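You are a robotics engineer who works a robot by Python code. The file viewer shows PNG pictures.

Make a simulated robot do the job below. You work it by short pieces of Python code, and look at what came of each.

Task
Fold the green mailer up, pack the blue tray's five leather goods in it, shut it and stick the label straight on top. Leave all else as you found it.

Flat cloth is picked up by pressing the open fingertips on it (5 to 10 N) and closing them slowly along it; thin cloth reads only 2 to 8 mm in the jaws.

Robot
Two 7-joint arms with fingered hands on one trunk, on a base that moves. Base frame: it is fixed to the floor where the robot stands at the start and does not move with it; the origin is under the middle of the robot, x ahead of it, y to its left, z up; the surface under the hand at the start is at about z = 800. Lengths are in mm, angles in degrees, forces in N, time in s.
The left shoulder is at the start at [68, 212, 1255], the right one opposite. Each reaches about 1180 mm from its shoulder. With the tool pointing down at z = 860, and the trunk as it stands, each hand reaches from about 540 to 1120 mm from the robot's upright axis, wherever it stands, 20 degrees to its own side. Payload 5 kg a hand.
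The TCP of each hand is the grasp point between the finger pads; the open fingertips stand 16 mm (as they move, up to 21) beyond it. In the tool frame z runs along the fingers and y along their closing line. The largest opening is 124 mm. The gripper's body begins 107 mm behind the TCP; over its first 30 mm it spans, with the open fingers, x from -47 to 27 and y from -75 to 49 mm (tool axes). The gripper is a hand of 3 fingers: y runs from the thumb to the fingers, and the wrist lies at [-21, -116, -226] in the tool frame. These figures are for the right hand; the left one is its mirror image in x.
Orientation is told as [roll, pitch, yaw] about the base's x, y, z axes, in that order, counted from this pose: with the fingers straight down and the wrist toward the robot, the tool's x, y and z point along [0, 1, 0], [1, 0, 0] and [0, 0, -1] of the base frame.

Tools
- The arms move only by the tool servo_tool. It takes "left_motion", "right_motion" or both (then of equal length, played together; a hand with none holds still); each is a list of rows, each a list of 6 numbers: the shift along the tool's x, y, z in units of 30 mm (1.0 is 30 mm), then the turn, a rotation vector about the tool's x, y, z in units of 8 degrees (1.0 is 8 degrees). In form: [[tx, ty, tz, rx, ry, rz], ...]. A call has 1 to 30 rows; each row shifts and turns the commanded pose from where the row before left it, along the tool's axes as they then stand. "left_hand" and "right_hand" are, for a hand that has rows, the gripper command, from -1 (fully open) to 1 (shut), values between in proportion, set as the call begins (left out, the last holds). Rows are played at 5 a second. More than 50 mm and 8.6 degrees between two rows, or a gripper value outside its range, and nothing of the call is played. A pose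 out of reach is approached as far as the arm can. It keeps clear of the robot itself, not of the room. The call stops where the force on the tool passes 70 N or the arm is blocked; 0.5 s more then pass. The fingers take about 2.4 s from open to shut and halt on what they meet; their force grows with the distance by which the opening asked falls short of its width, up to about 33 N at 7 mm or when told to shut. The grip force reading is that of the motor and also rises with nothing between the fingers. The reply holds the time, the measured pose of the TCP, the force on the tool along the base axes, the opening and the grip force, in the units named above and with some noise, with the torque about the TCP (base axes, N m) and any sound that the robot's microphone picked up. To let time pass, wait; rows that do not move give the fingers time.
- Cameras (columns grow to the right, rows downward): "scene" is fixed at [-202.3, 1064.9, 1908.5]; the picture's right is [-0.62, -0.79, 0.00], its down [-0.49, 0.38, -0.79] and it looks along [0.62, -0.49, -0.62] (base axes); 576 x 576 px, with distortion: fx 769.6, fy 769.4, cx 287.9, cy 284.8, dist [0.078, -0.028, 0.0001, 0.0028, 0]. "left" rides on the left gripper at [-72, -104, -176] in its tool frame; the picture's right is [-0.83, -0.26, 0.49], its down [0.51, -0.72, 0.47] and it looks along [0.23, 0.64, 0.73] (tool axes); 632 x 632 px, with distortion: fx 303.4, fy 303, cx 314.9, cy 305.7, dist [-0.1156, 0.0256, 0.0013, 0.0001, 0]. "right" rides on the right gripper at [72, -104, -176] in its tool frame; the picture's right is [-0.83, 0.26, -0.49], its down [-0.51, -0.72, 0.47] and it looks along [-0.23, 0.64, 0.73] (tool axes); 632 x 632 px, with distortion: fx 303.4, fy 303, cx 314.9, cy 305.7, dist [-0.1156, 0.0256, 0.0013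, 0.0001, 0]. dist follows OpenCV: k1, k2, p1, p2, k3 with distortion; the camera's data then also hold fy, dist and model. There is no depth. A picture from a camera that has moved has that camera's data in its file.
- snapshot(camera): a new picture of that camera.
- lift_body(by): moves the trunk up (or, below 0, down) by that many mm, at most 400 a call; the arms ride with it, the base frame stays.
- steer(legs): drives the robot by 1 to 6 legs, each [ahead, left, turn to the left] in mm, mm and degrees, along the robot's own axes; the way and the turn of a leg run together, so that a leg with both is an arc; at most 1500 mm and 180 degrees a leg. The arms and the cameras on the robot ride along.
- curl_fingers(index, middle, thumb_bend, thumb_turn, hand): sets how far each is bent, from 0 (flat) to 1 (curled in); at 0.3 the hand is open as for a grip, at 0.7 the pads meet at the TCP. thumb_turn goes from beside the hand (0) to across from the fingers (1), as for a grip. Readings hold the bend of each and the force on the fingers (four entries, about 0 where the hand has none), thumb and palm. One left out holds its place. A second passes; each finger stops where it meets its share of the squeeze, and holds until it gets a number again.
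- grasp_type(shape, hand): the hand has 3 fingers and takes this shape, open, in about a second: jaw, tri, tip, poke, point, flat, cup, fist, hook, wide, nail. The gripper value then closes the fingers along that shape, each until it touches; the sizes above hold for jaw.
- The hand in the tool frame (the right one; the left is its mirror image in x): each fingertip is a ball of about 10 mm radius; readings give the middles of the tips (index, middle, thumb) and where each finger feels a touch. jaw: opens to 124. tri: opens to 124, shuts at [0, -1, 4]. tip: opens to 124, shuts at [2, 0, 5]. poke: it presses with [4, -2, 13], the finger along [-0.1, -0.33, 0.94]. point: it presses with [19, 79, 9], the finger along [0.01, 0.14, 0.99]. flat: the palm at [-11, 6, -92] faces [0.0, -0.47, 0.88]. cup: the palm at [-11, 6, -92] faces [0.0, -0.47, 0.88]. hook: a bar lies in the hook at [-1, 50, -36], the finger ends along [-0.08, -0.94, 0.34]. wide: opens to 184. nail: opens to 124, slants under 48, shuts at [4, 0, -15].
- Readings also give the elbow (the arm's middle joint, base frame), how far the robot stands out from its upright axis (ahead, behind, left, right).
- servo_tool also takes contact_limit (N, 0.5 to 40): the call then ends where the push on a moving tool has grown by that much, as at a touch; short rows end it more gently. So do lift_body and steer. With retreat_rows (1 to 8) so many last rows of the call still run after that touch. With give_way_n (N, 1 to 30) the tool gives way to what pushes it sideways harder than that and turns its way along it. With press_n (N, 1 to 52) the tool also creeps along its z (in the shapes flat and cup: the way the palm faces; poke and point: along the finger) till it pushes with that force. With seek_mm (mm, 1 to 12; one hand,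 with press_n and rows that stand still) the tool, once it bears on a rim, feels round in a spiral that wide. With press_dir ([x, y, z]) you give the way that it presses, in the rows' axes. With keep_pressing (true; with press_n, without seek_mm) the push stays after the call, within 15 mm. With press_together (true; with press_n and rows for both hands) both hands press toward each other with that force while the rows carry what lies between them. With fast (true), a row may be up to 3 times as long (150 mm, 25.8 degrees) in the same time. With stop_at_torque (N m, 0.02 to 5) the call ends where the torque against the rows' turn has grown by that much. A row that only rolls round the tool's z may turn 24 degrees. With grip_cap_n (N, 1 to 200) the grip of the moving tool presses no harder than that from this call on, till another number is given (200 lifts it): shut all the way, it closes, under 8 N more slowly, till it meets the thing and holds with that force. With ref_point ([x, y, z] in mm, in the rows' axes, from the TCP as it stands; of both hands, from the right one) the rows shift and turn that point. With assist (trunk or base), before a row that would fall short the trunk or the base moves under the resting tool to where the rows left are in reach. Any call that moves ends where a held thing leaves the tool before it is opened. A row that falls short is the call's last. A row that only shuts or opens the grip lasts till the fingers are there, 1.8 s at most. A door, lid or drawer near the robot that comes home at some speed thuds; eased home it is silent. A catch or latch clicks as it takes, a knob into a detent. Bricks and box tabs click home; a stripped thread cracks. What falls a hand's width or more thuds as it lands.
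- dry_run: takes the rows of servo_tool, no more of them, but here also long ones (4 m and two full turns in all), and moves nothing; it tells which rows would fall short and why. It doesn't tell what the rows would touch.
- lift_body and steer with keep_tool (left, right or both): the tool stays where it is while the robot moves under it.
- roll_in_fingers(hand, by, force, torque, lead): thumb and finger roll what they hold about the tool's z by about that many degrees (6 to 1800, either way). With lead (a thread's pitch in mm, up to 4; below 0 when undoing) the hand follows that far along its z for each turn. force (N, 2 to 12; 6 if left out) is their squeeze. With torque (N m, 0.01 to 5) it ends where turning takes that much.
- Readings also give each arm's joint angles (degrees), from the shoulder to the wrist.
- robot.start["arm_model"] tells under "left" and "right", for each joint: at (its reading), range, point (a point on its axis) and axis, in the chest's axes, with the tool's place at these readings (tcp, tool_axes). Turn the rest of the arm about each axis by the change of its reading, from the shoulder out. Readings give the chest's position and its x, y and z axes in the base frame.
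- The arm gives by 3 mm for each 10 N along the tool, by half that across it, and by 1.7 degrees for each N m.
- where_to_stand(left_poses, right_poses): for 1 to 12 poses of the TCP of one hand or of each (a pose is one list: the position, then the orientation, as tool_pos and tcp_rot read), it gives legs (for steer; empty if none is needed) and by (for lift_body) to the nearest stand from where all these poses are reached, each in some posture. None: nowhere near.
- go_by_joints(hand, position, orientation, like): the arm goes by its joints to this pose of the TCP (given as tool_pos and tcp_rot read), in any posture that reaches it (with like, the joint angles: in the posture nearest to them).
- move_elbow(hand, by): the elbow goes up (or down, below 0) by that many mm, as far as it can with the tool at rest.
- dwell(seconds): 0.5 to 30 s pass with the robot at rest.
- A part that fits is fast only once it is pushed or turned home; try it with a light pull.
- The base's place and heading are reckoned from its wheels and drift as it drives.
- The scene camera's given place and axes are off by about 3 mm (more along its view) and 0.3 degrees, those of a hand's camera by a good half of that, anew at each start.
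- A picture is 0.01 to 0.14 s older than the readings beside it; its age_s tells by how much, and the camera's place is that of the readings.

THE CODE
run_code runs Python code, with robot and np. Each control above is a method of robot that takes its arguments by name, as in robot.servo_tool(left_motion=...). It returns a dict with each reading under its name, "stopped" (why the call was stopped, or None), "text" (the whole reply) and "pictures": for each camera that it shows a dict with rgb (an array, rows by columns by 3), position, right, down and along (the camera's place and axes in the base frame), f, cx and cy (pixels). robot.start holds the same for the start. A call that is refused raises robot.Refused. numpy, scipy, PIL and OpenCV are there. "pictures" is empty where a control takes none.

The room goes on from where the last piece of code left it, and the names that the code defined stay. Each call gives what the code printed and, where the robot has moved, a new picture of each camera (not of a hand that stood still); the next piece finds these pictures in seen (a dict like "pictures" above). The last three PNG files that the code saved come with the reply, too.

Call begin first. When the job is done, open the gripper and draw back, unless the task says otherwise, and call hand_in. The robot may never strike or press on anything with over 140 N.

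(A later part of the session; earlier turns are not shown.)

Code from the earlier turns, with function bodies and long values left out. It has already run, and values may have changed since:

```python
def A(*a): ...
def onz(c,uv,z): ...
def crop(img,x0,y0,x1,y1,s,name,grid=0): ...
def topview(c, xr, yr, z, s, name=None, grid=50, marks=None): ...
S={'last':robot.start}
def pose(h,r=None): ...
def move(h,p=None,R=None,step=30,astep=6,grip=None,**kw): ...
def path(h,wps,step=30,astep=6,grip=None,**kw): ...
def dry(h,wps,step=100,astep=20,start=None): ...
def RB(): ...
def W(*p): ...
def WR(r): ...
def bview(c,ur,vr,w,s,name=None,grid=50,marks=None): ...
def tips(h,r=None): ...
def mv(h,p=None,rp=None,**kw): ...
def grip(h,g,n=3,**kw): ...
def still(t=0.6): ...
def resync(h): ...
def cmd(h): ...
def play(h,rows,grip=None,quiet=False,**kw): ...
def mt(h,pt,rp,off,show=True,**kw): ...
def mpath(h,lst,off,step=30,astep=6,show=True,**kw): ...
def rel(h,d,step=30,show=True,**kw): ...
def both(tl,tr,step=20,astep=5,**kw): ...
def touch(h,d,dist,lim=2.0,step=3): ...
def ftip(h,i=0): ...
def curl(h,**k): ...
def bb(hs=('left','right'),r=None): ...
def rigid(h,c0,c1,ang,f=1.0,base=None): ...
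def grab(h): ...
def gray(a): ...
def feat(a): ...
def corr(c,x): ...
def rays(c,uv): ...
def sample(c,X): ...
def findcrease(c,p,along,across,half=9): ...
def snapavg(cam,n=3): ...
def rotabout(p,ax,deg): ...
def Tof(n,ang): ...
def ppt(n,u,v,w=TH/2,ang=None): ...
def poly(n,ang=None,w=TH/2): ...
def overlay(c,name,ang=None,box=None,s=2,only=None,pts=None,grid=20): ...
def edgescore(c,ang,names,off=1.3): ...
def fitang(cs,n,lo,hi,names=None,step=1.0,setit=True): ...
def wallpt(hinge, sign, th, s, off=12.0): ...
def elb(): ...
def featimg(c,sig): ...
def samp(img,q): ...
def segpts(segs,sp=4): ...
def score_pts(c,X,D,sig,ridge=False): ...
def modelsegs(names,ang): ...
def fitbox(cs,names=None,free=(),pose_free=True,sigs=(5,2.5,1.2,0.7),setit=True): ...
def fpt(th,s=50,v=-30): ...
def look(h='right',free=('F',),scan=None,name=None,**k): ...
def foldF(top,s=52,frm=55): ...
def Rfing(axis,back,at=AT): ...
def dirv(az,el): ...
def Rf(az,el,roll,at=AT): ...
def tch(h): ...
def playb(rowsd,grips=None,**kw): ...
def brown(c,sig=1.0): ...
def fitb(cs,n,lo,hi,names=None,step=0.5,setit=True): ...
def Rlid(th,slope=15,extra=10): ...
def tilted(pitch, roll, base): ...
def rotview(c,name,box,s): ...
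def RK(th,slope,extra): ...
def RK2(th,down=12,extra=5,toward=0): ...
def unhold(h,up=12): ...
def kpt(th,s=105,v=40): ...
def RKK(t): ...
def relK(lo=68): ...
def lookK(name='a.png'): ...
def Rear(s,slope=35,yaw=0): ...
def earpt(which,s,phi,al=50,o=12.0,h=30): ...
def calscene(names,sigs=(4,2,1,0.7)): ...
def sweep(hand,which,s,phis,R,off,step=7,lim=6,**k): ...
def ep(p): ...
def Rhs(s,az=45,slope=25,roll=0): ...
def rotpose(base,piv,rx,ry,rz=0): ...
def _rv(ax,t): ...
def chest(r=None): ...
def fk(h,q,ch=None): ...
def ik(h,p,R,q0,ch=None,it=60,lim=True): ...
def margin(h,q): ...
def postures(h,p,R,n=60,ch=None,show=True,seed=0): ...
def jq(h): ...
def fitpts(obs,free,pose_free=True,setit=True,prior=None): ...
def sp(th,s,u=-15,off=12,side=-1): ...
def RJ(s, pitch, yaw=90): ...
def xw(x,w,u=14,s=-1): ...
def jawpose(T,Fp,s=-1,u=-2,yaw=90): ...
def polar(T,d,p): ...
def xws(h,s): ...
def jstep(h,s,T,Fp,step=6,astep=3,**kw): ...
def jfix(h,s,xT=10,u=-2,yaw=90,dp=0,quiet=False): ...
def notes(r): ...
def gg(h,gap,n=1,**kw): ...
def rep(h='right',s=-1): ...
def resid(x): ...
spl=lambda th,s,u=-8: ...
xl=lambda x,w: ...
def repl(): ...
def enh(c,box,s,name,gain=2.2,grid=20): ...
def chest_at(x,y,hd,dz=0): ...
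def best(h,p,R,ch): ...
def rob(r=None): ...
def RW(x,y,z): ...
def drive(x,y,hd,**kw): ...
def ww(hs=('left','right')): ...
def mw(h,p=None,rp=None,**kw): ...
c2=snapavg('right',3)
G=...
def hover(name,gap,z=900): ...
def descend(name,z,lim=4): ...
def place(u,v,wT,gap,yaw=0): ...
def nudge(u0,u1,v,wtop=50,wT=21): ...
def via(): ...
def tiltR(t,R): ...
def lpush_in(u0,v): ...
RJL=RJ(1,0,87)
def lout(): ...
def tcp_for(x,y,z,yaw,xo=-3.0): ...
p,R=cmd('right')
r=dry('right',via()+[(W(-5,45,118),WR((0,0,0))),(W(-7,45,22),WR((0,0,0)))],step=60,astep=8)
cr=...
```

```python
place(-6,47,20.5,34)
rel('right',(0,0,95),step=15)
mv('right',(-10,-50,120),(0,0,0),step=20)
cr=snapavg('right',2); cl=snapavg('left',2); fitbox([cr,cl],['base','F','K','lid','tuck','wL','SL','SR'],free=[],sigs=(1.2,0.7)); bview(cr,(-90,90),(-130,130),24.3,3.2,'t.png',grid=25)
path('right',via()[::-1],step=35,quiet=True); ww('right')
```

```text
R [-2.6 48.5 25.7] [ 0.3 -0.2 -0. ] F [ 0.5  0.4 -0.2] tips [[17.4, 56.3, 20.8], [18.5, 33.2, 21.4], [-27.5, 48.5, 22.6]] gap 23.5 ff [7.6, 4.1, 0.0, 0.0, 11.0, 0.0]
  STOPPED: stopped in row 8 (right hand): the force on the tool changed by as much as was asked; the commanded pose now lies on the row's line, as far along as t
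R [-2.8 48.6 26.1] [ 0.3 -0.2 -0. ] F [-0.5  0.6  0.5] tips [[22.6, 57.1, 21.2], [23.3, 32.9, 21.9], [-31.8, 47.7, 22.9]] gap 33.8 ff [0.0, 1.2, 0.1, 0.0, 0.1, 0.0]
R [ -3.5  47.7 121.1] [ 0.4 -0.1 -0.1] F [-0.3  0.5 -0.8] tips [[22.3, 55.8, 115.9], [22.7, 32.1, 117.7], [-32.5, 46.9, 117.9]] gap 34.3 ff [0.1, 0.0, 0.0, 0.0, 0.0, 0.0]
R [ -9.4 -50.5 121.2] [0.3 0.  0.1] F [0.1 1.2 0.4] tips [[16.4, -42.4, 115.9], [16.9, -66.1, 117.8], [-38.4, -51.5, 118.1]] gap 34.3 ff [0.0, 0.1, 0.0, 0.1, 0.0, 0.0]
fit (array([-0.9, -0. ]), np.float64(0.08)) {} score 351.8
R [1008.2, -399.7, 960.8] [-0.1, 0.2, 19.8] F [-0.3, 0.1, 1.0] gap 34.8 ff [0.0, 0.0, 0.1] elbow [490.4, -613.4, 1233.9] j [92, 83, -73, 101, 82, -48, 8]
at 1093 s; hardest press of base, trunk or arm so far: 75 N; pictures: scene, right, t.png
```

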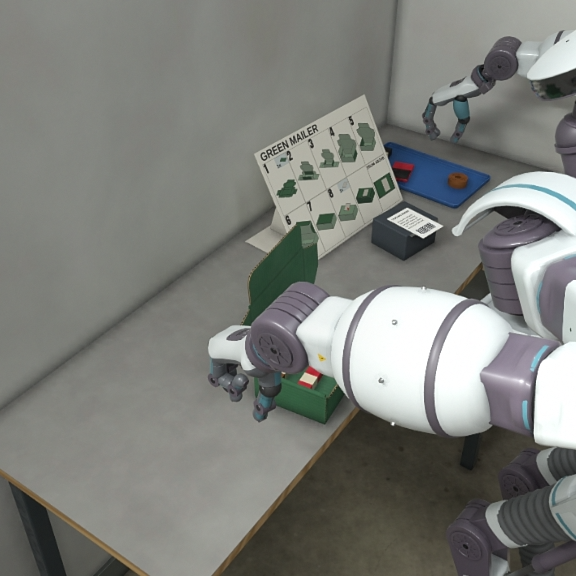

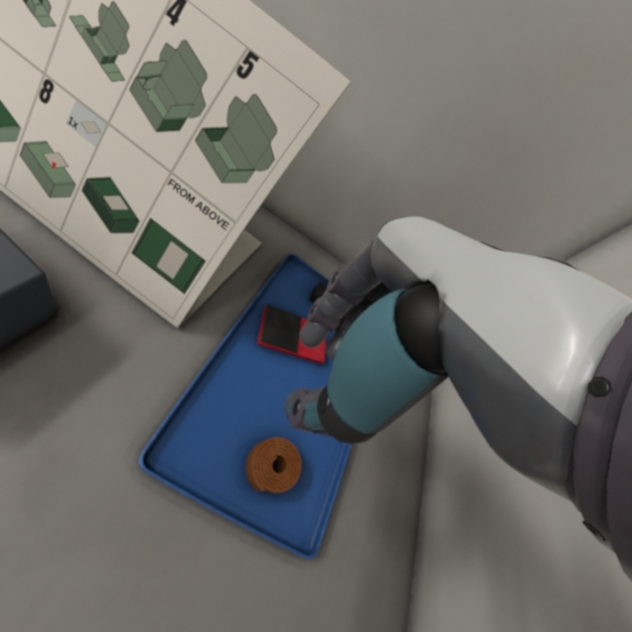

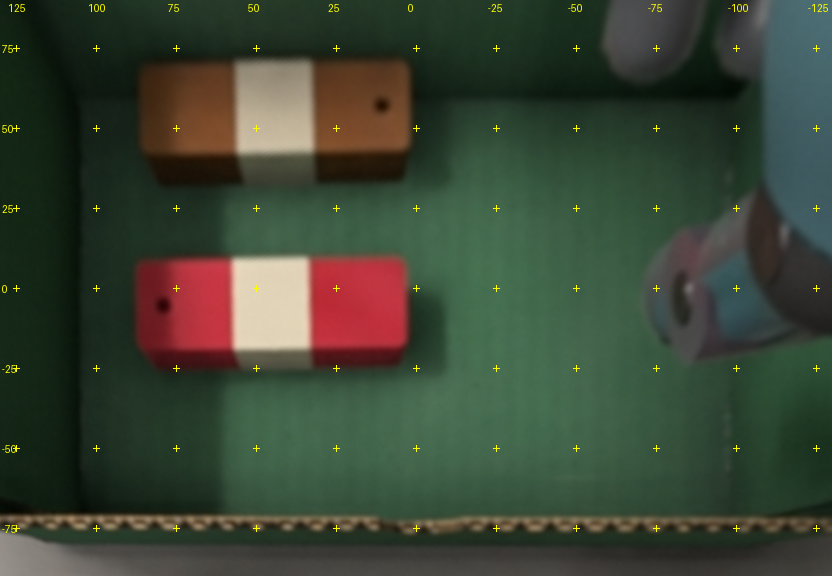

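```python
wps=lpush_in(-36,45)
wps[2]=(W(-12,45,102),RB()@RJ(1,0,90)); wps[3]=(W(-30,45,62),RB()@tiltR(-2,RJ(1,0,90))); wps[4]=(W(-36,45,38),RB()@tiltR(-2,RJL))
r=dry('left',wps+[(W(-36,45,21.5),RB()@tiltR(-2,RJL)),(W(7,45,21.5),RB()@tiltR(4,RJL))],step=50,astep=8)
if 'every row' in r['text']:
    path('left',wps,step=25,quiet=True); bb('left')
    mv('left',(-36,45,21.5),tiltR(-2,RJL),step=4,contact_limit=3)
    mv('left',(7,45,21.5),tiltR(4,RJL),step=4,contact_limit=3)
    mv('left',(-8,45,26),tiltR(2,RJL),step=10)
    lout(); mw('left',W(-70,380,300),WR((0,0,-15)),step=25)
    cl=snapavg('left',2); fitbox([cl],['base','F','K','lid','tuck','wL','SL','SR'],free=[],sigs=(1.2,0.7)); bview(cl,(-90,90),(-130,130),24.3,3.2,'t.png',grid=25)
for yaw in (90,80,70,60):
    print(yaw,best('right',W(-14,32,22),WR((0,0,yaw)),chest()),best('right',W(-10,32,115),WR((0,0,yaw)),chest()))
```

```text
18 rows: every row is in reach
left fingertips at the last pose, as now bent (base frame): [[652.0, 343.0, 819.0], [648.0, 375.0, 881.0], [630.0, 390.0, 819.0]]
L [-36.9  43.2  40.6] [ -2.2   0.  -87.3] F [-0.3 -0.9  0.2] tips [[-38.9, 17.5, 35.3], [-22.4, 48.0, 97.3], [-38.4, 68.7, 36.6]] gap 28.8 ff [0.1, 0.0, 0.1, 0.1, 0.1, 0.0]
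L [-36.   44.5  25. ] [ -2.1   0.  -87.4] F [ 0.1 -0.8  0.7] tips [[-38.1, 18.8, 19.7], [-21.6, 49.2, 81.7], [-37.4, 70.0, 21.0]] gap 28.8 ff [0.0, 0.0, 0.0, 0.0, 0.0, 0.0]
L [ 6.8 42.9 25. ] [  3.6  -0.7 -87. ] F [-0.1  0.5  0. ] tips [[5.5, 17.1, 19.7], [15.4, 48.2, 82.8], [5.6, 68.3, 20.7]] gap 28.8 ff [0.0, 0.0, 0.0, 0.0, 0.2, 0.0]
L [-8.4 42.9 28.1] [  1.8  -0.6 -87. ] F [ 0.2 -0.1  0.1] tips [[-9.9, 17.2, 22.9], [2.0, 48.2, 85.6], [-9.7, 68.4, 23.8]] gap 28.8 ff [0.1, 0.0, 0.1, 0.0, 0.1, 0.0]
L [464.0, 602.4, 1061.3] [-0.6, 0.1, 4.1] F [0.6, 0.5, 0.1] gap 28.8 ff [0.0, 0.0, 0.0] elbow [-62.1, 541.9, 1430.2] j [87, 141, -76, 142, 103, -33, -3]
L [435.9, 644.0, 1101.9] [-0.4, 0.2, 9.2] F [0.1, 0.2, 0.2] gap 28.8 ff [0.0, 0.0, 0.0] elbow [-90.8, 505.8, 1424.0] j [91, 146, -73, 138, 111, -40, -8]
fit (array([ 2.2, -0. ]), np.float64(0.05)) {} score 198.7
90 (10, 110, [772.0, -8.0, 1399.0]) (10, 114, [722.0, -5.0, 1500.0])
80 (18, 113, [804.0, -68.0, 1340.0]) (0, 117, [738.0, -27.0, 1487.0])
70 (17, 116, [801.0, -62.0, 1345.0]) (0, 119, [724.0, -166.0, 965.0])
60 (0, 118, [526.0, -127.0, 813.0]) (20, 121, [770.0, -180.0, 1040.0])
at 1109 s; hardest press of base, trunk or arm so far: 75 N; pictures: scene, t.png
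```

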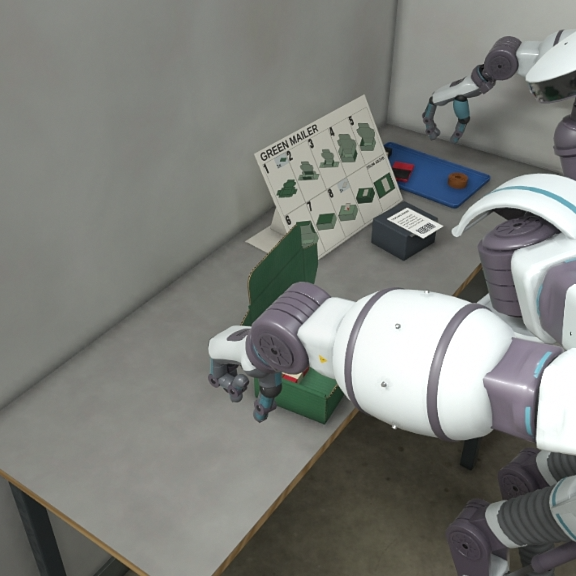

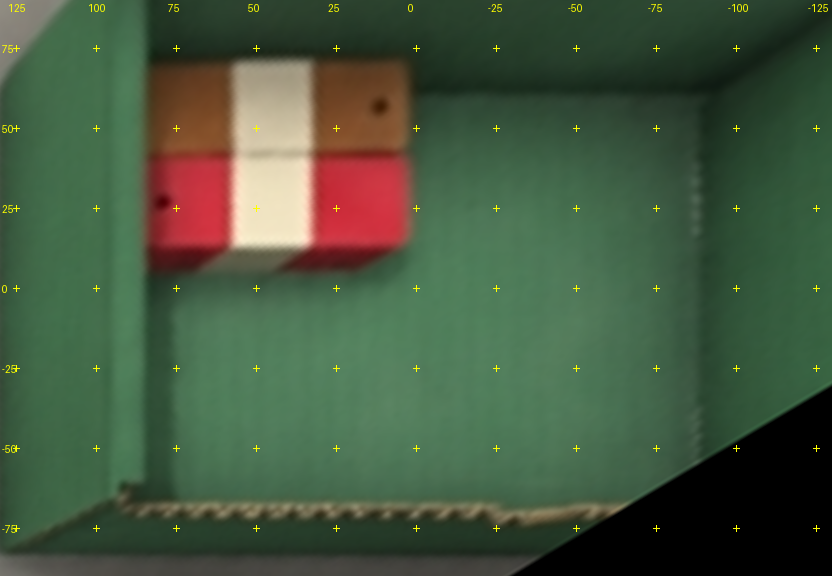

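```python
G['belt']=(986,-460,25)
hover('belt',72,880)
descend('belt',823,lim=3)
r=grip('right',1.0,n=5,grip_cap_n=12); ww('right')
p,R=cmd('right'); mw('right',p+A(0,0,45),step=10)
cr=snapavg('right',1); crop(cr,180,230,430,530,3,'r.png',grid=20)
for yaw in (85,75,65):
    print(yaw); r=dry('right',via()[:4]+[(W(-12,-90,118),WR((0,0,yaw*0.4))),(W(-14,30,112),WR((0,0,yaw))),(W(-16,32,22),WR((0,0,yaw)))],step=75,astep=12)
```

```text
R [982.5, -459.5, 881.7] [-0.1, 0.2, 24.6] F [0.7, -0.6, 0.2] gap 70.5 ff [0.0, 0.0, 0.0] elbow [473.5, -625.7, 1232.7] j [93, 86, -84, 96, 93, -38, -10]
R [982.1, -458.9, 823.3] [-0.1, 0.2, 24.6] F [0.0, -0.7, -1.0] gap 70.5 ff [0.1, 0.0, 0.1] elbow [487.0, -619.3, 1220.3] j [89, 84, -85, 93, 93, -32, -12]
tips [[1020.8, -431.1, 819.0], [1029.7, -456.2, 819.4], [939.5, -478.2, 819.1]]
R [981.8, -459.1, 823.4] [-0.1, 0.2, 24.6] F [0.0, -1.0, 0.8] gap 43.9 ff [7.4, 2.9, 10.8] elbow [487.0, -619.3, 1220.3] j [89, 84, -85, 93, 93, -32, -12]
R [981.7, -458.1, 867.4] [-0.1, 0.2, 24.6] F [-0.3, 0.4, -0.2] gap 43.9 ff [7.5, 3.0, 10.9] elbow [473.6, -626.5, 1227.6] j [90, 85, -82, 95, 93, -36, -11]
85
24 rows: every row is in reach
right fingertips at the last pose, as now bent (base frame): [[608.0, 373.0, 817.0], [632.0, 382.0, 817.0], [638.0, 315.0, 818.0]]
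75
22 rows: every row is in reach
right fingertips at the last pose, as now bent (base frame): [[613.0, 376.0, 816.0], [638.0, 380.0, 816.0], [632.0, 314.0, 818.0]]
65
22 rows: every row is in reach
right fingertips at the last pose, as now bent (base frame): [[618.0, 378.0, 816.0], [643.0, 378.0, 816.0], [627.0, 313.0, 818.0]]
at 1118 s; hardest press of base, trunk or arm so far: 75 N; pictures: scene, right, r.png
```

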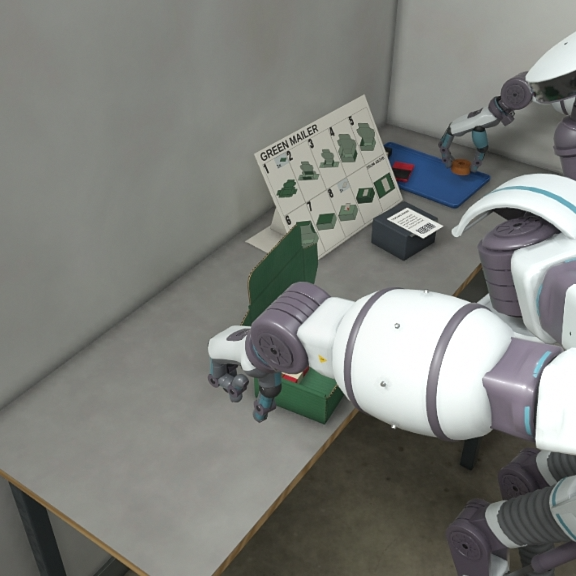

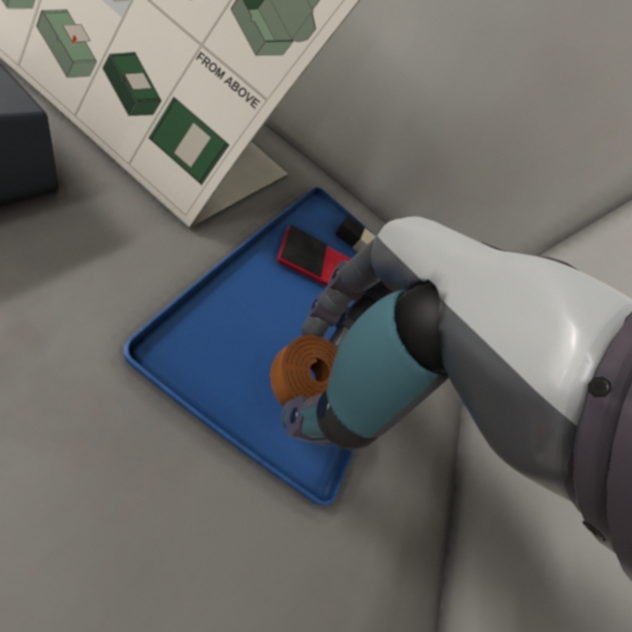

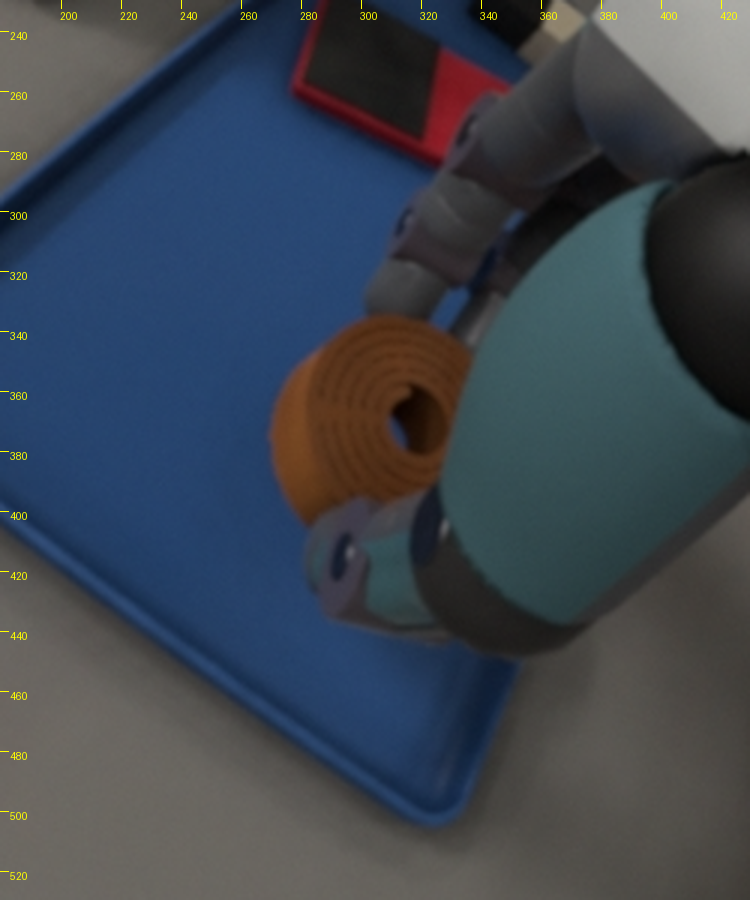

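```python
p,R=pose('right'); X=onz(cr,(318,369),p[2]+2.6); offB=R.T@(X-p); print('belt centre in tool',offB.round(1))
path('right',via()[:4]+[(W(-12,-90,118),WR((0,0,34))),(W(-16,30,112),WR((0,0,85)))],step=28,astep=6,quiet=True); ww('right')
cr=snapavg('right',2); cl=snapavg('left',2); fitbox([cr,cl],['base','F','K','wL','SL','SR'],free=[],sigs=(1.2,0.7)); overlay(cr,'r.png',s=1.4,only=['base','F','K','IL','IR'])
```

```text
belt centre in tool [-3.  -1.  -2.6]
R [627.6, 344.9, 912.3] [0.1, -0.1, 109.3] F [-0.1, 0.7, 0.2] gap 45.0 ff [7.7, 4.1, 12.1] elbow [810.7, -180.8, 1176.4] j [107, 14, -97, 117, 76, -49, 3]
fit (array([-0.5, -0.9]), np.float64(-0.12)) {} score 185.4
at 1128 s; hardest press of base, trunk or arm so far: 75 N; pictures: scene, right, r.png
```

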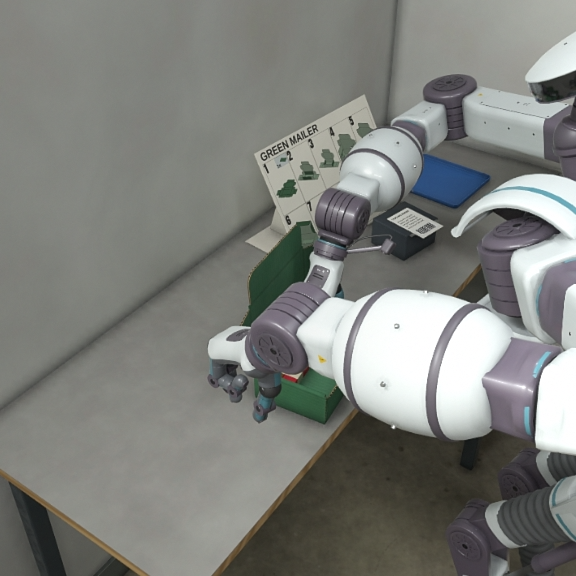

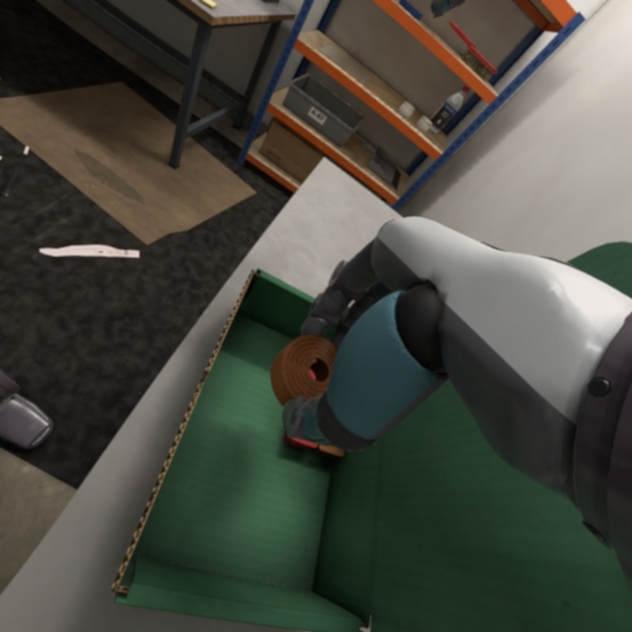

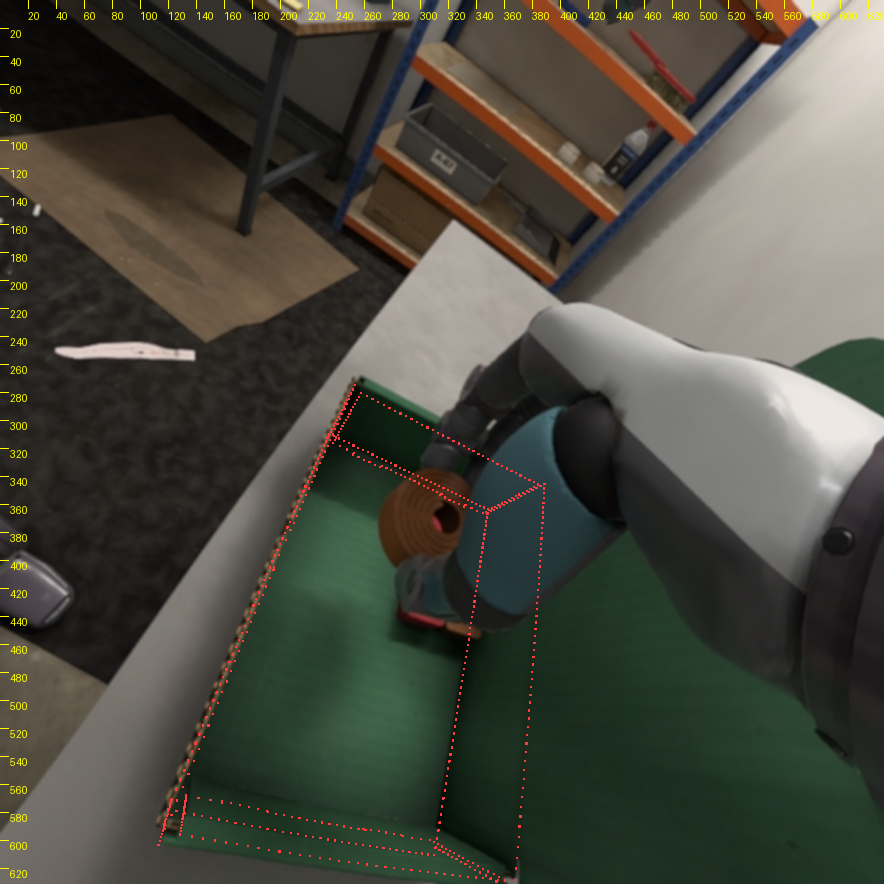

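```python
mv('right',(-21,35,60),(0,0,88),step=15)
mv('right',(-21,35,36),(0,0,88),step=5,contact_limit=2.5)
mv('right',(-21,35,19),(0,0,88),step=2,contact_limit=2)
gg('right',60,n=4); bb('right'); resync('right')
rel('right',(0,0,92),step=12)
path('right',[(W(-12,-60,118),WR((0,0,34))),(W(-10,-60,120),WR((0,0,0)))],step=25,quiet=True)
cr=snapavg('right',2); cl=snapavg('left',2); fitbox([cr,cl],['base','F','K','lid','tuck','wL','SL','SR'],free=[],sigs=(1.2,0.7)); bview(cr,(-90,90),(-130,130),24.3,3.2,'t.png',grid=25)
path('right',via()[::-1],step=35,quiet=True); ww('right')
```

```text
R [-22.8  35.2  58.7] [ 0.1 -0.1 88.2] F [0.1 0.6 0. ] tips [[-30.7, 65.6, 53.7], [-6.8, 65.0, 54.8], [-24.2, 0.1, 55.8]] gap 45.0 ff [7.6, 4.2, 0.1, 0.1, 12.1, 0.0]
R [-22.4  35.8  35.3] [ 0.1 -0.1 88.1] F [-0.6 -0.1 -0.6] tips [[-30.2, 66.2, 30.3], [-6.3, 65.6, 31.4], [-23.9, 0.8, 32.4]] gap 45.0 ff [7.4, 3.7, 0.1, 0.1, 11.4, 0.1]
R [-21.6  35.2  22.4] [ 0.1 -0.1 88.1] F [-0.2 -0.5  0.6] tips [[-30.3, 66.4, 16.6], [-4.8, 63.9, 18.3], [-23.9, 1.7, 18.7]] gap 43.0 ff [8.2, 3.8, 0.1, 0.1, 11.9, 0.0]
  STOPPED: stopped in row 8 (right hand): the force on the tool changed by as much as was asked; the commanded pose now lies on the row's line, as far along as t
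R [-21.6  35.2  22.3] [ 0.1 -0.1 88.1] F [ 0.  -0.4  0.1] tips [[-28.6, 75.6, 17.9], [-4.6, 74.9, 17.6], [-23.0, -6.2, 17.7]] gap 60.3 ff [0.1, 0.3, 0.1, 0.0, 0.1, 0.1]
R [-22.1  35.  115.2] [ 0.  -0.1 88.1] F [ 0.7  0.3 -0.2] tips [[-29.1, 75.4, 110.8], [-5.1, 74.7, 110.6], [-23.5, -6.4, 110.6]] gap 60.3 ff [0.0, 0.0, 0.0, 0.0, 0.0, 0.0]
fit (array([-0.3,  1.7]), np.float64(-0.11)) {} score 337.9
R [1007.6, -401.6, 963.3] [-0.2, 0.2, 19.6] F [-0.1, 0.3, 0.4] gap 60.0 ff [0.0, 0.1, 0.0] elbow [497.1, -617.8, 1234.1] j [94, 83, -75, 101, 82, -48, 8]
at 1146 s; hardest press of base, trunk or arm so far: 75 N; pictures: scene, right, t.png
```

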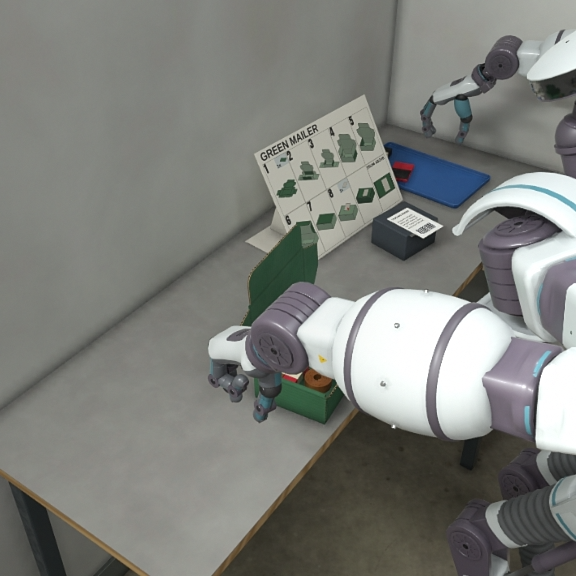

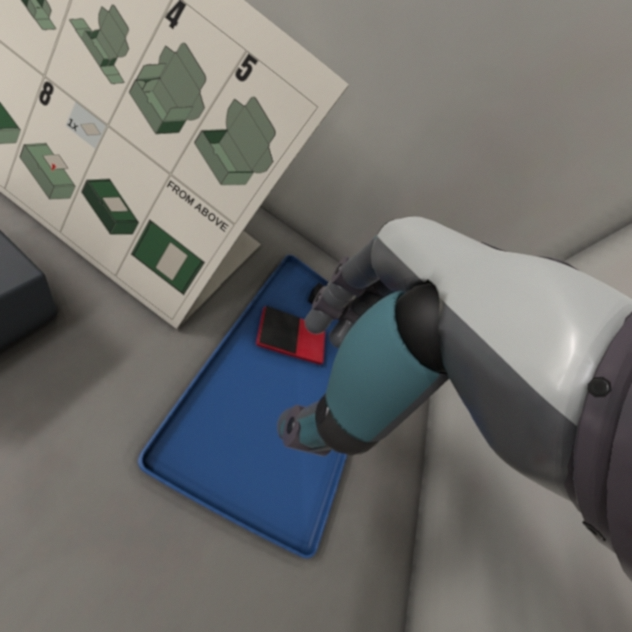

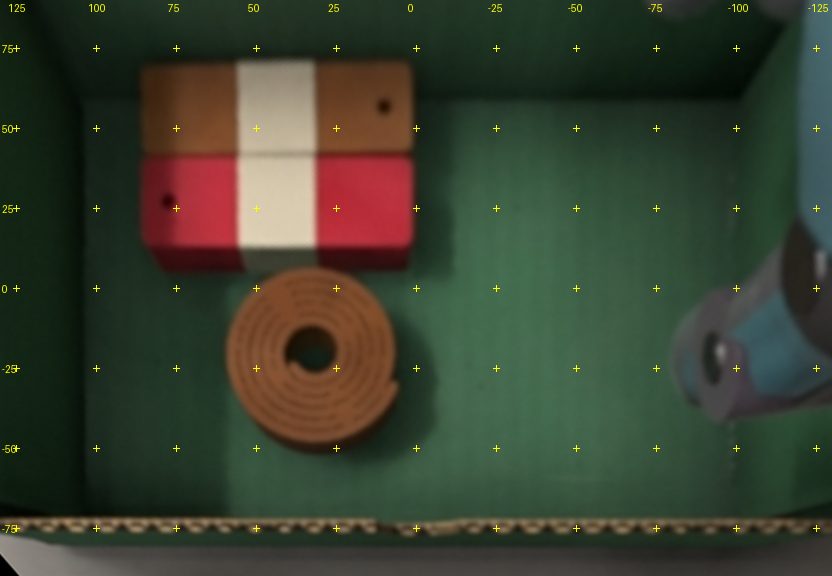

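```python
hover('wallet',70,880)
cr=snapavg('right',2); topview(cr,(1040,1280),(-530,-300),814,3,'t.png',grid=25)
topview(c2,(1040,1280),(-530,-300),814,3,'t1.png',grid=25)
```

```text
R [1120.3, -377.5, 882.1] [-0.3, 0.3, 32.7] F [0.0, -0.5, 0.1] gap 68.1 ff [0.0, 0.0, 0.0] elbow [608.8, -557.5, 1184.7] j [96, 67, -81, 76, 97, -45, -21]
at 1148 s; hardest press of base, trunk or arm so far: 75 N; pictures: scene, right, t.png, t1.png
```

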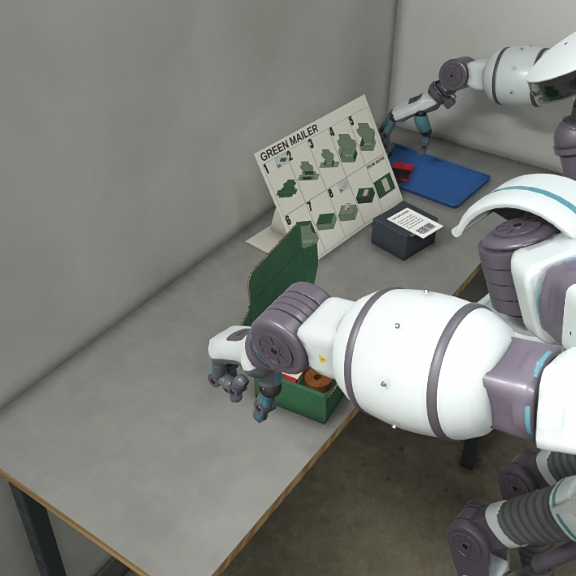

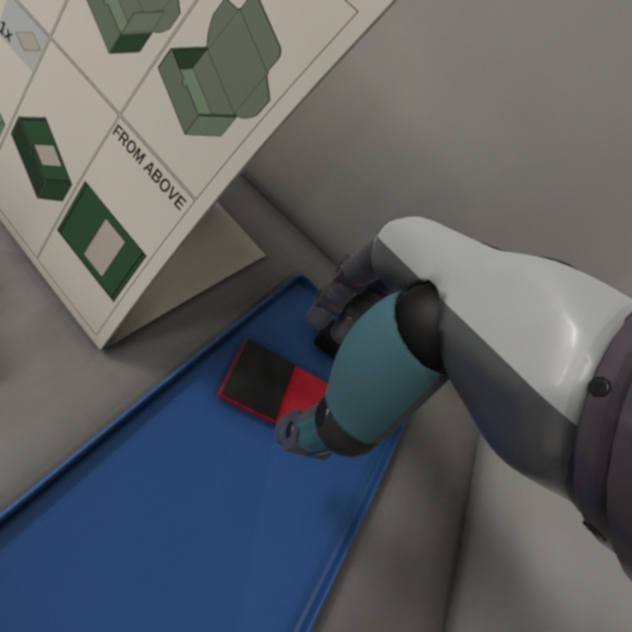

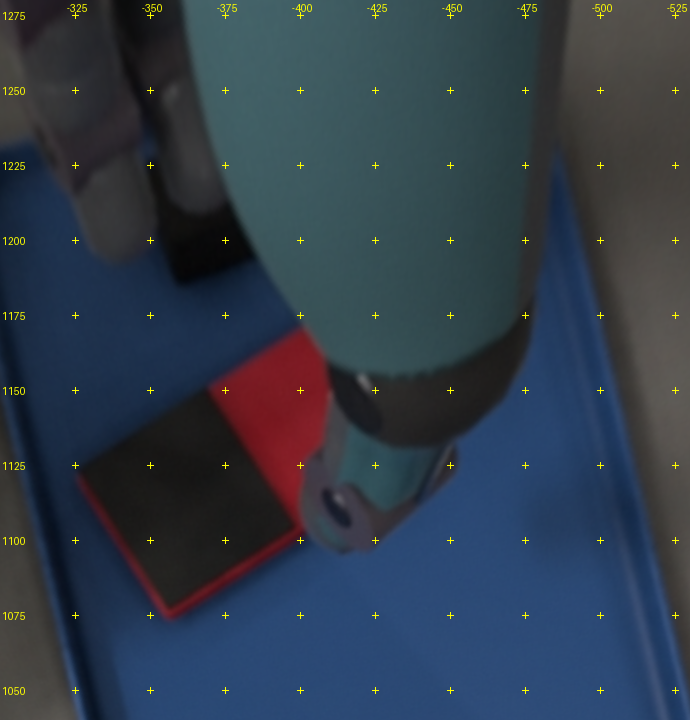

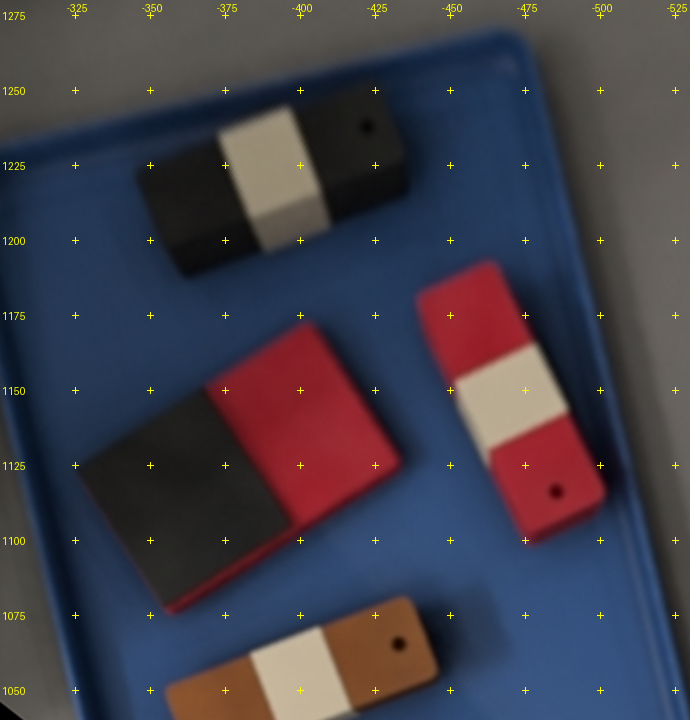

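```python
resync('right'); G['wallet']=(1125.3,-379.5,32.7)
descend('wallet',815,lim=2)
r=grip('right',1.0,n=6,grip_cap_n=12); ww('right'); print(tips('right').round(1).tolist(),tch('right'))
resync('right'); p,R=cmd('right'); mw('right',p+A(0,0,30),step=6)
cr=snapavg('right',1); crop(cr,180,230,430,530,3,'r.png',grid=20)
```

```text
R [1124.2, -377.0, 819.7] [0.4, -0.1, 32.8] F [-0.4, -0.4, 0.4] gap 68.2 ff [0.0, 0.6, 0.0] elbow [617.7, -544.8, 1162.0] j [91, 64, -79, 72, 99, -41, -26]
  STOPPED: stopped in row 6 (right hand): the force on the tool changed by as much as was asked; the commanded pose now lies on the row's line, as far along as the tool got
tips [[1158.4, -345.9, 815.1], [1171.3, -365.5, 814.1], [1086.6, -401.5, 815.7]]
R [1124.2, -377.1, 820.1] [0.4, -0.1, 32.8] F [0.0, 0.0, 1.3] gap 50.3 ff [6.6, 4.6, 11.1] elbow [617.7, -544.8, 1162.0] j [91, 64, -79, 72, 99, -41, -26]
[[1148.8, -350.4, 815.6], [1162.9, -370.7, 815.3], [1092.6, -397.2, 816.0]] ['right_touch: [[9.4, 28.0, 8.1], [-16.3, 28.3, 8.1], [0.8, -29.7, 7.2]]']
R [1123.2, -377.7, 849.6] [0.4, 0.0, 32.8] F [-0.5, -0.3, -0.2] gap 36.0 ff [4.8, 0.1, 4.7] elbow [614.0, -547.5, 1171.5] j [92, 65, -78, 74, 98, -43, -24]
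at 1155 s; hardest press of base, trunk or arm so far: 75 N; pictures: scene, right, r.png
```

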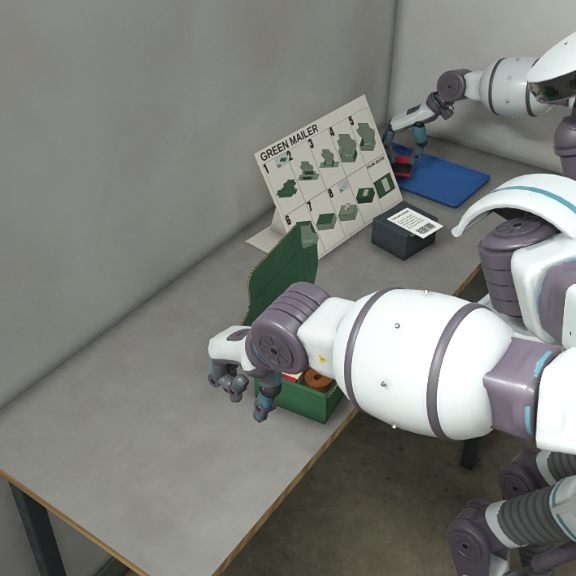

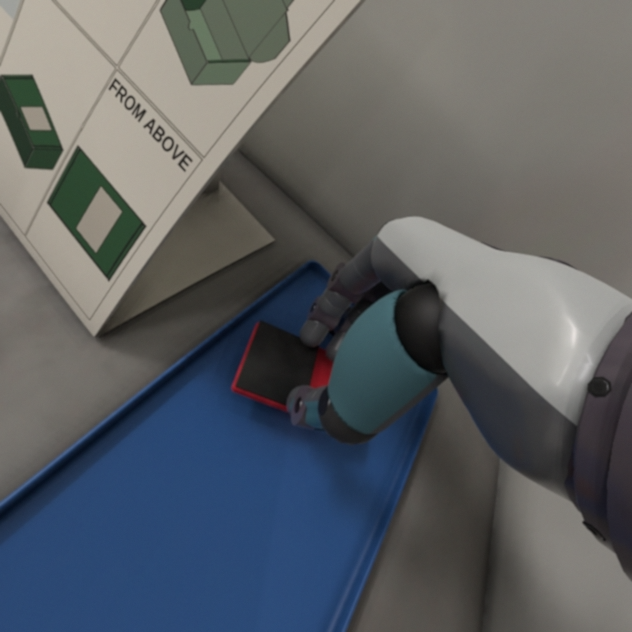

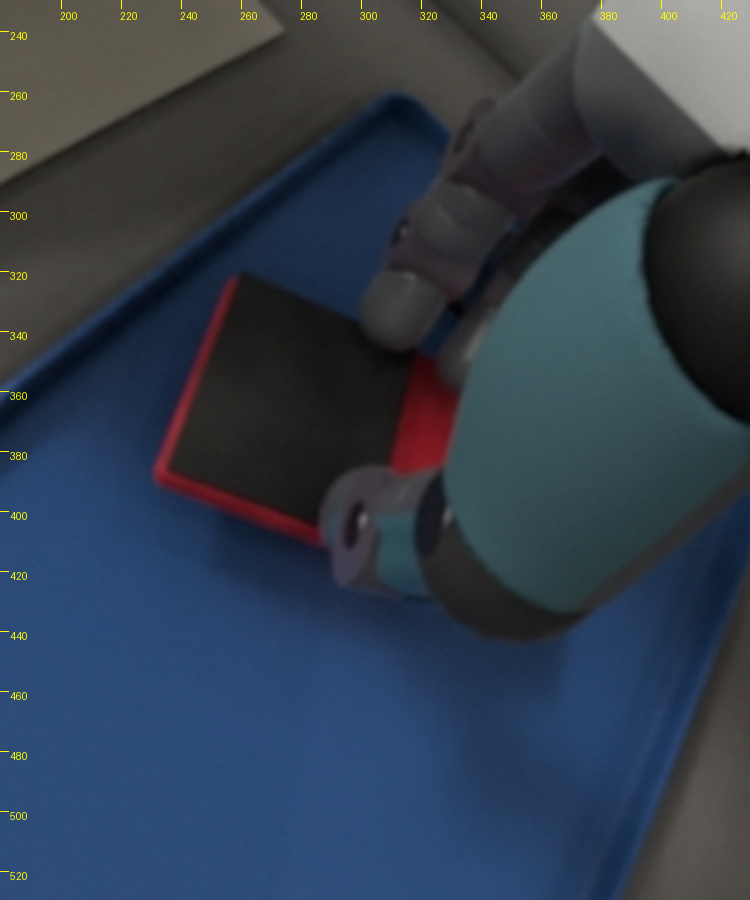

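```python
r=still(0.5); ww('right'); print(tch('right'))
gg('right',70,n=3,grip_cap_n=200); resync('right')
mw('right',(1135,-470,930),[0,0,15],step=20)
cr=snapavg('right',3); topview(cr,(1040,1280),(-530,-300),814,3,'t.png',grid=25); crop(cr,60,230,330,430,3.4,'r.png',grid=20)
```

```text
R [1123.3, -377.7, 849.6] [0.4, 0.0, 32.8] F [0.3, -0.4, -0.1] gap 36.5 ff [4.8, 0.0, 4.7] elbow [614.0, -547.5, 1171.5] j [92, 65, -78, 74, 98, -43, -24]
['right_touch: [[3.8, 28.1, 15.0], -, [-8.0, -26.2, 13.9]]']
R [1134.9, -469.1, 930.9] [0.0, -0.1, 15.1] F [-0.4, 0.8, 0.2] gap 68.4 ff [0.1, 0.0, 0.0] elbow [590.0, -568.2, 1204.9] j [99, 70, -78, 73, 89, -47, -6]
at 1159 s; hardest press of base, trunk or arm so far: 75 N; pictures: scene, right, t.png, r.png
```

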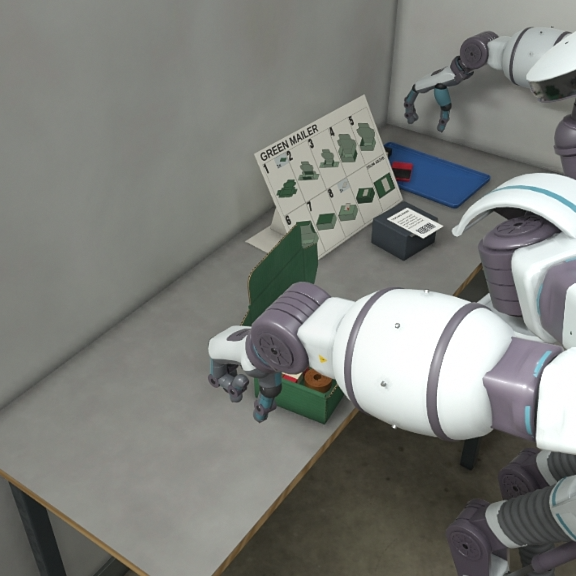

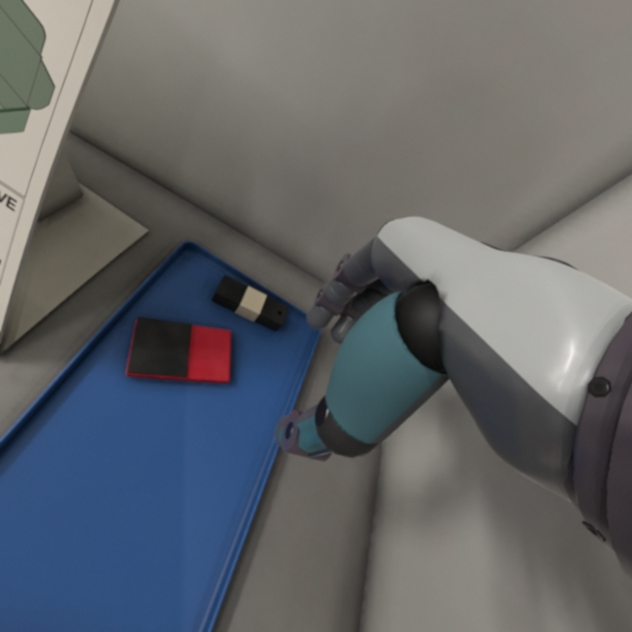

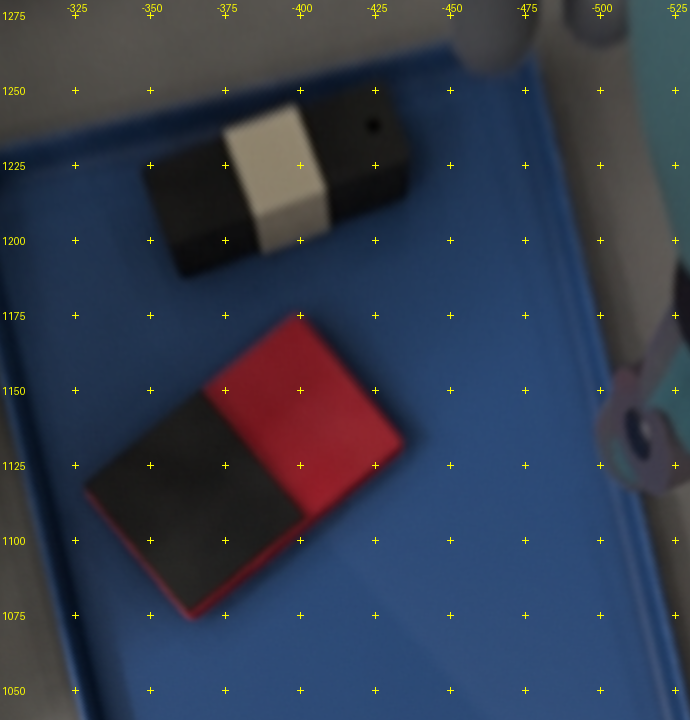

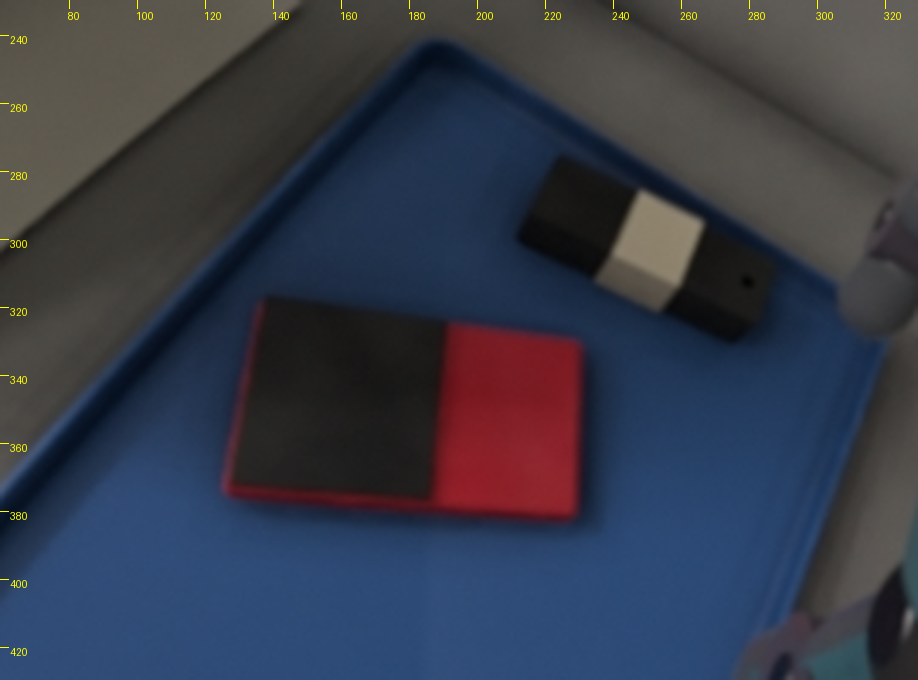

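```python
G['wallet']=(1125.5,-381.3,39)
hover('wallet',63,870); resync('right')
descend('wallet',815,lim=2)
r=play('right',[[0]*6]*4,quiet=True,press_n=6); ww('right'); print(tips('right').round(1).tolist())
r=play('right',[[0]*6]*10,grip=1.0,quiet=True,press_n=6,grip_cap_n=5); ww('right'); print(tips('right').round(1).tolist(),tch('right'))
```

```text
R [1122.7, -379.2, 870.9] [-0.2, 0.0, 39.0] F [-1.2, 0.3, 0.4] gap 62.3 ff [0.1, 0.1, 0.0] elbow [616.2, -548.0, 1172.5] j [93, 65, -76, 72, 102, -48, -33]
R [1123.7, -379.0, 821.0] [-0.2, 0.0, 39.0] F [-0.8, -0.5, 0.8] gap 62.8 ff [0.0, 0.2, 0.0] elbow [624.8, -535.8, 1151.8] j [90, 63, -77, 69, 104, -44, -36]
  STOPPED: stopped in row 6 (right hand): the force on the tool changed by as much as was asked; the commanded pose now lies on the row's line, as far along as the tool got
tips [[1150.7, -347.8, 815.7], [1165.9, -365.0, 816.5], [1091.1, -405.2, 816.8]]
R [1123.8, -378.8, 820.8] [-0.2, -0.1, 39.0] F [-0.2, -0.3, 5.1] gap 62.9 ff [1.4, 1.3, 2.7] elbow [626.1, -536.2, 1151.6] j [90, 63, -77, 69, 104, -44, -36]
[[1150.8, -347.6, 815.5], [1166.0, -364.8, 816.3], [1090.5, -405.9, 816.4]]
R [1123.4, -378.9, 820.8] [-0.2, -0.3, 38.8] F [-0.3, 0.0, 5.7] gap 53.1 ff [6.2, 1.5, 5.7] elbow [623.9, -535.9, 1153.8] j [90, 63, -77, 69, 104, -44, -36]
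[[1145.0, -351.7, 816.4], [1160.1, -370.2, 816.6], [1093.5, -404.5, 817.9]] ['right_touch: [[11.3, 32.2, 11.8], [-15.8, 25.8, 7.6], [0.5, -34.8, 8.2]]']
at 1167 s; hardest press of base, trunk or arm so far: 75 N; pictures: scene, right
```

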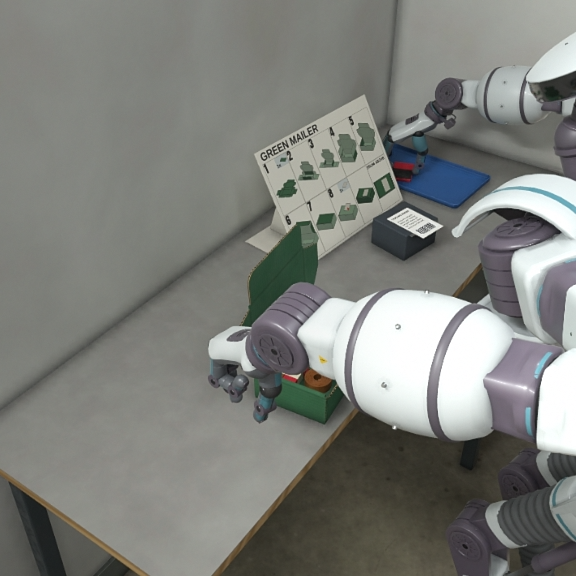

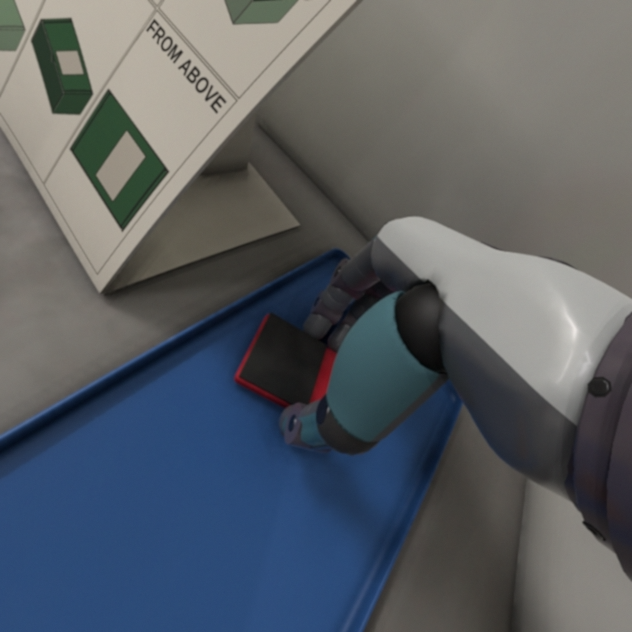

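```python
resync('right'); p,R=cmd('right'); mw('right',p+A(0,0,8),step=4)
for k in range(5):
    r=still(1.0); print(r['time_s'],r['right_finger_gap'],r['right_finger forces'],r['right_fingertips'],tch('right'))
cr=snapavg('right',2); crop(cr,200,270,400,470,4,'r.png',grid=20)
```

```text
(resync right 5.1 0.4 )
R [1123.8, -379.3, 823.7] [-0.2, 0.0, 39.0] F [-0.5, 1.2, -0.7] gap 53.1 ff [2.2, 1.7, 3.8] elbow [623.6, -539.2, 1153.6] j [90, 63, -77, 70, 104, -44, -36]
1169.0 53.1 [2.1, 1.6, 0.0, 0.0, 3.8, 0.0] [[7.7, 33.9, 4.6], [-16.2, 34.0, 4.4], [-1.2, -39.3, 2.7]] ['right_touch: [[7.8, 26.9, 6.7], [-16.1, 27.5, 7.7], [0.3, -31.1, 6.2]]']
1170.0 53.1 [2.2, 1.6, 0.1, 0.0, 3.8, 0.1] [[7.7, 33.9, 4.6], [-16.2, 34.0, 4.4], [-1.2, -39.3, 2.7]] ['right_touch: [[7.9, 27.2, 8.0], [-16.3, 27.0, 7.2], [-0.2, -30.3, 6.1]]']
1171.0 53.1 [2.2, 1.7, 0.0, 0.1, 3.8, 0.0] [[7.7, 33.9, 4.6], [-16.2, 34.0, 4.4], [-1.2, -39.3, 2.7]] ['right_touch: [[8.5, 27.1, 6.9], [-16.7, 26.8, 7.3], [0.2, -31.2, 5.6]]']
1172.0 52.3 [2.4, 1.3, 0.1, 0.0, 3.8, 0.0] [[8.2, 33.9, 4.3], [-15.5, 34.8, 4.9], [-0.5, -39.2, 3.9]] ['right_touch: [[8.2, 27.1, 7.9], [-16.0, 27.3, 8.2], [-0.2, -30.5, 7.3]]']
1173.0 52.3 [2.4, 1.4, 0.0, 0.1, 3.8, 0.1] [[8.2, 33.9, 4.3], [-15.5, 34.8, 4.9], [-0.5, -39.2, 3.9]] ['right_touch: [[8.2, 27.2, 7.8], [-15.3, 27.3, 8.1], [-0.1, -31.4, 7.4]]']
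at 1173 s; hardest press of base, trunk or arm so far: 75 N; pictures: scene, right, r.png
```

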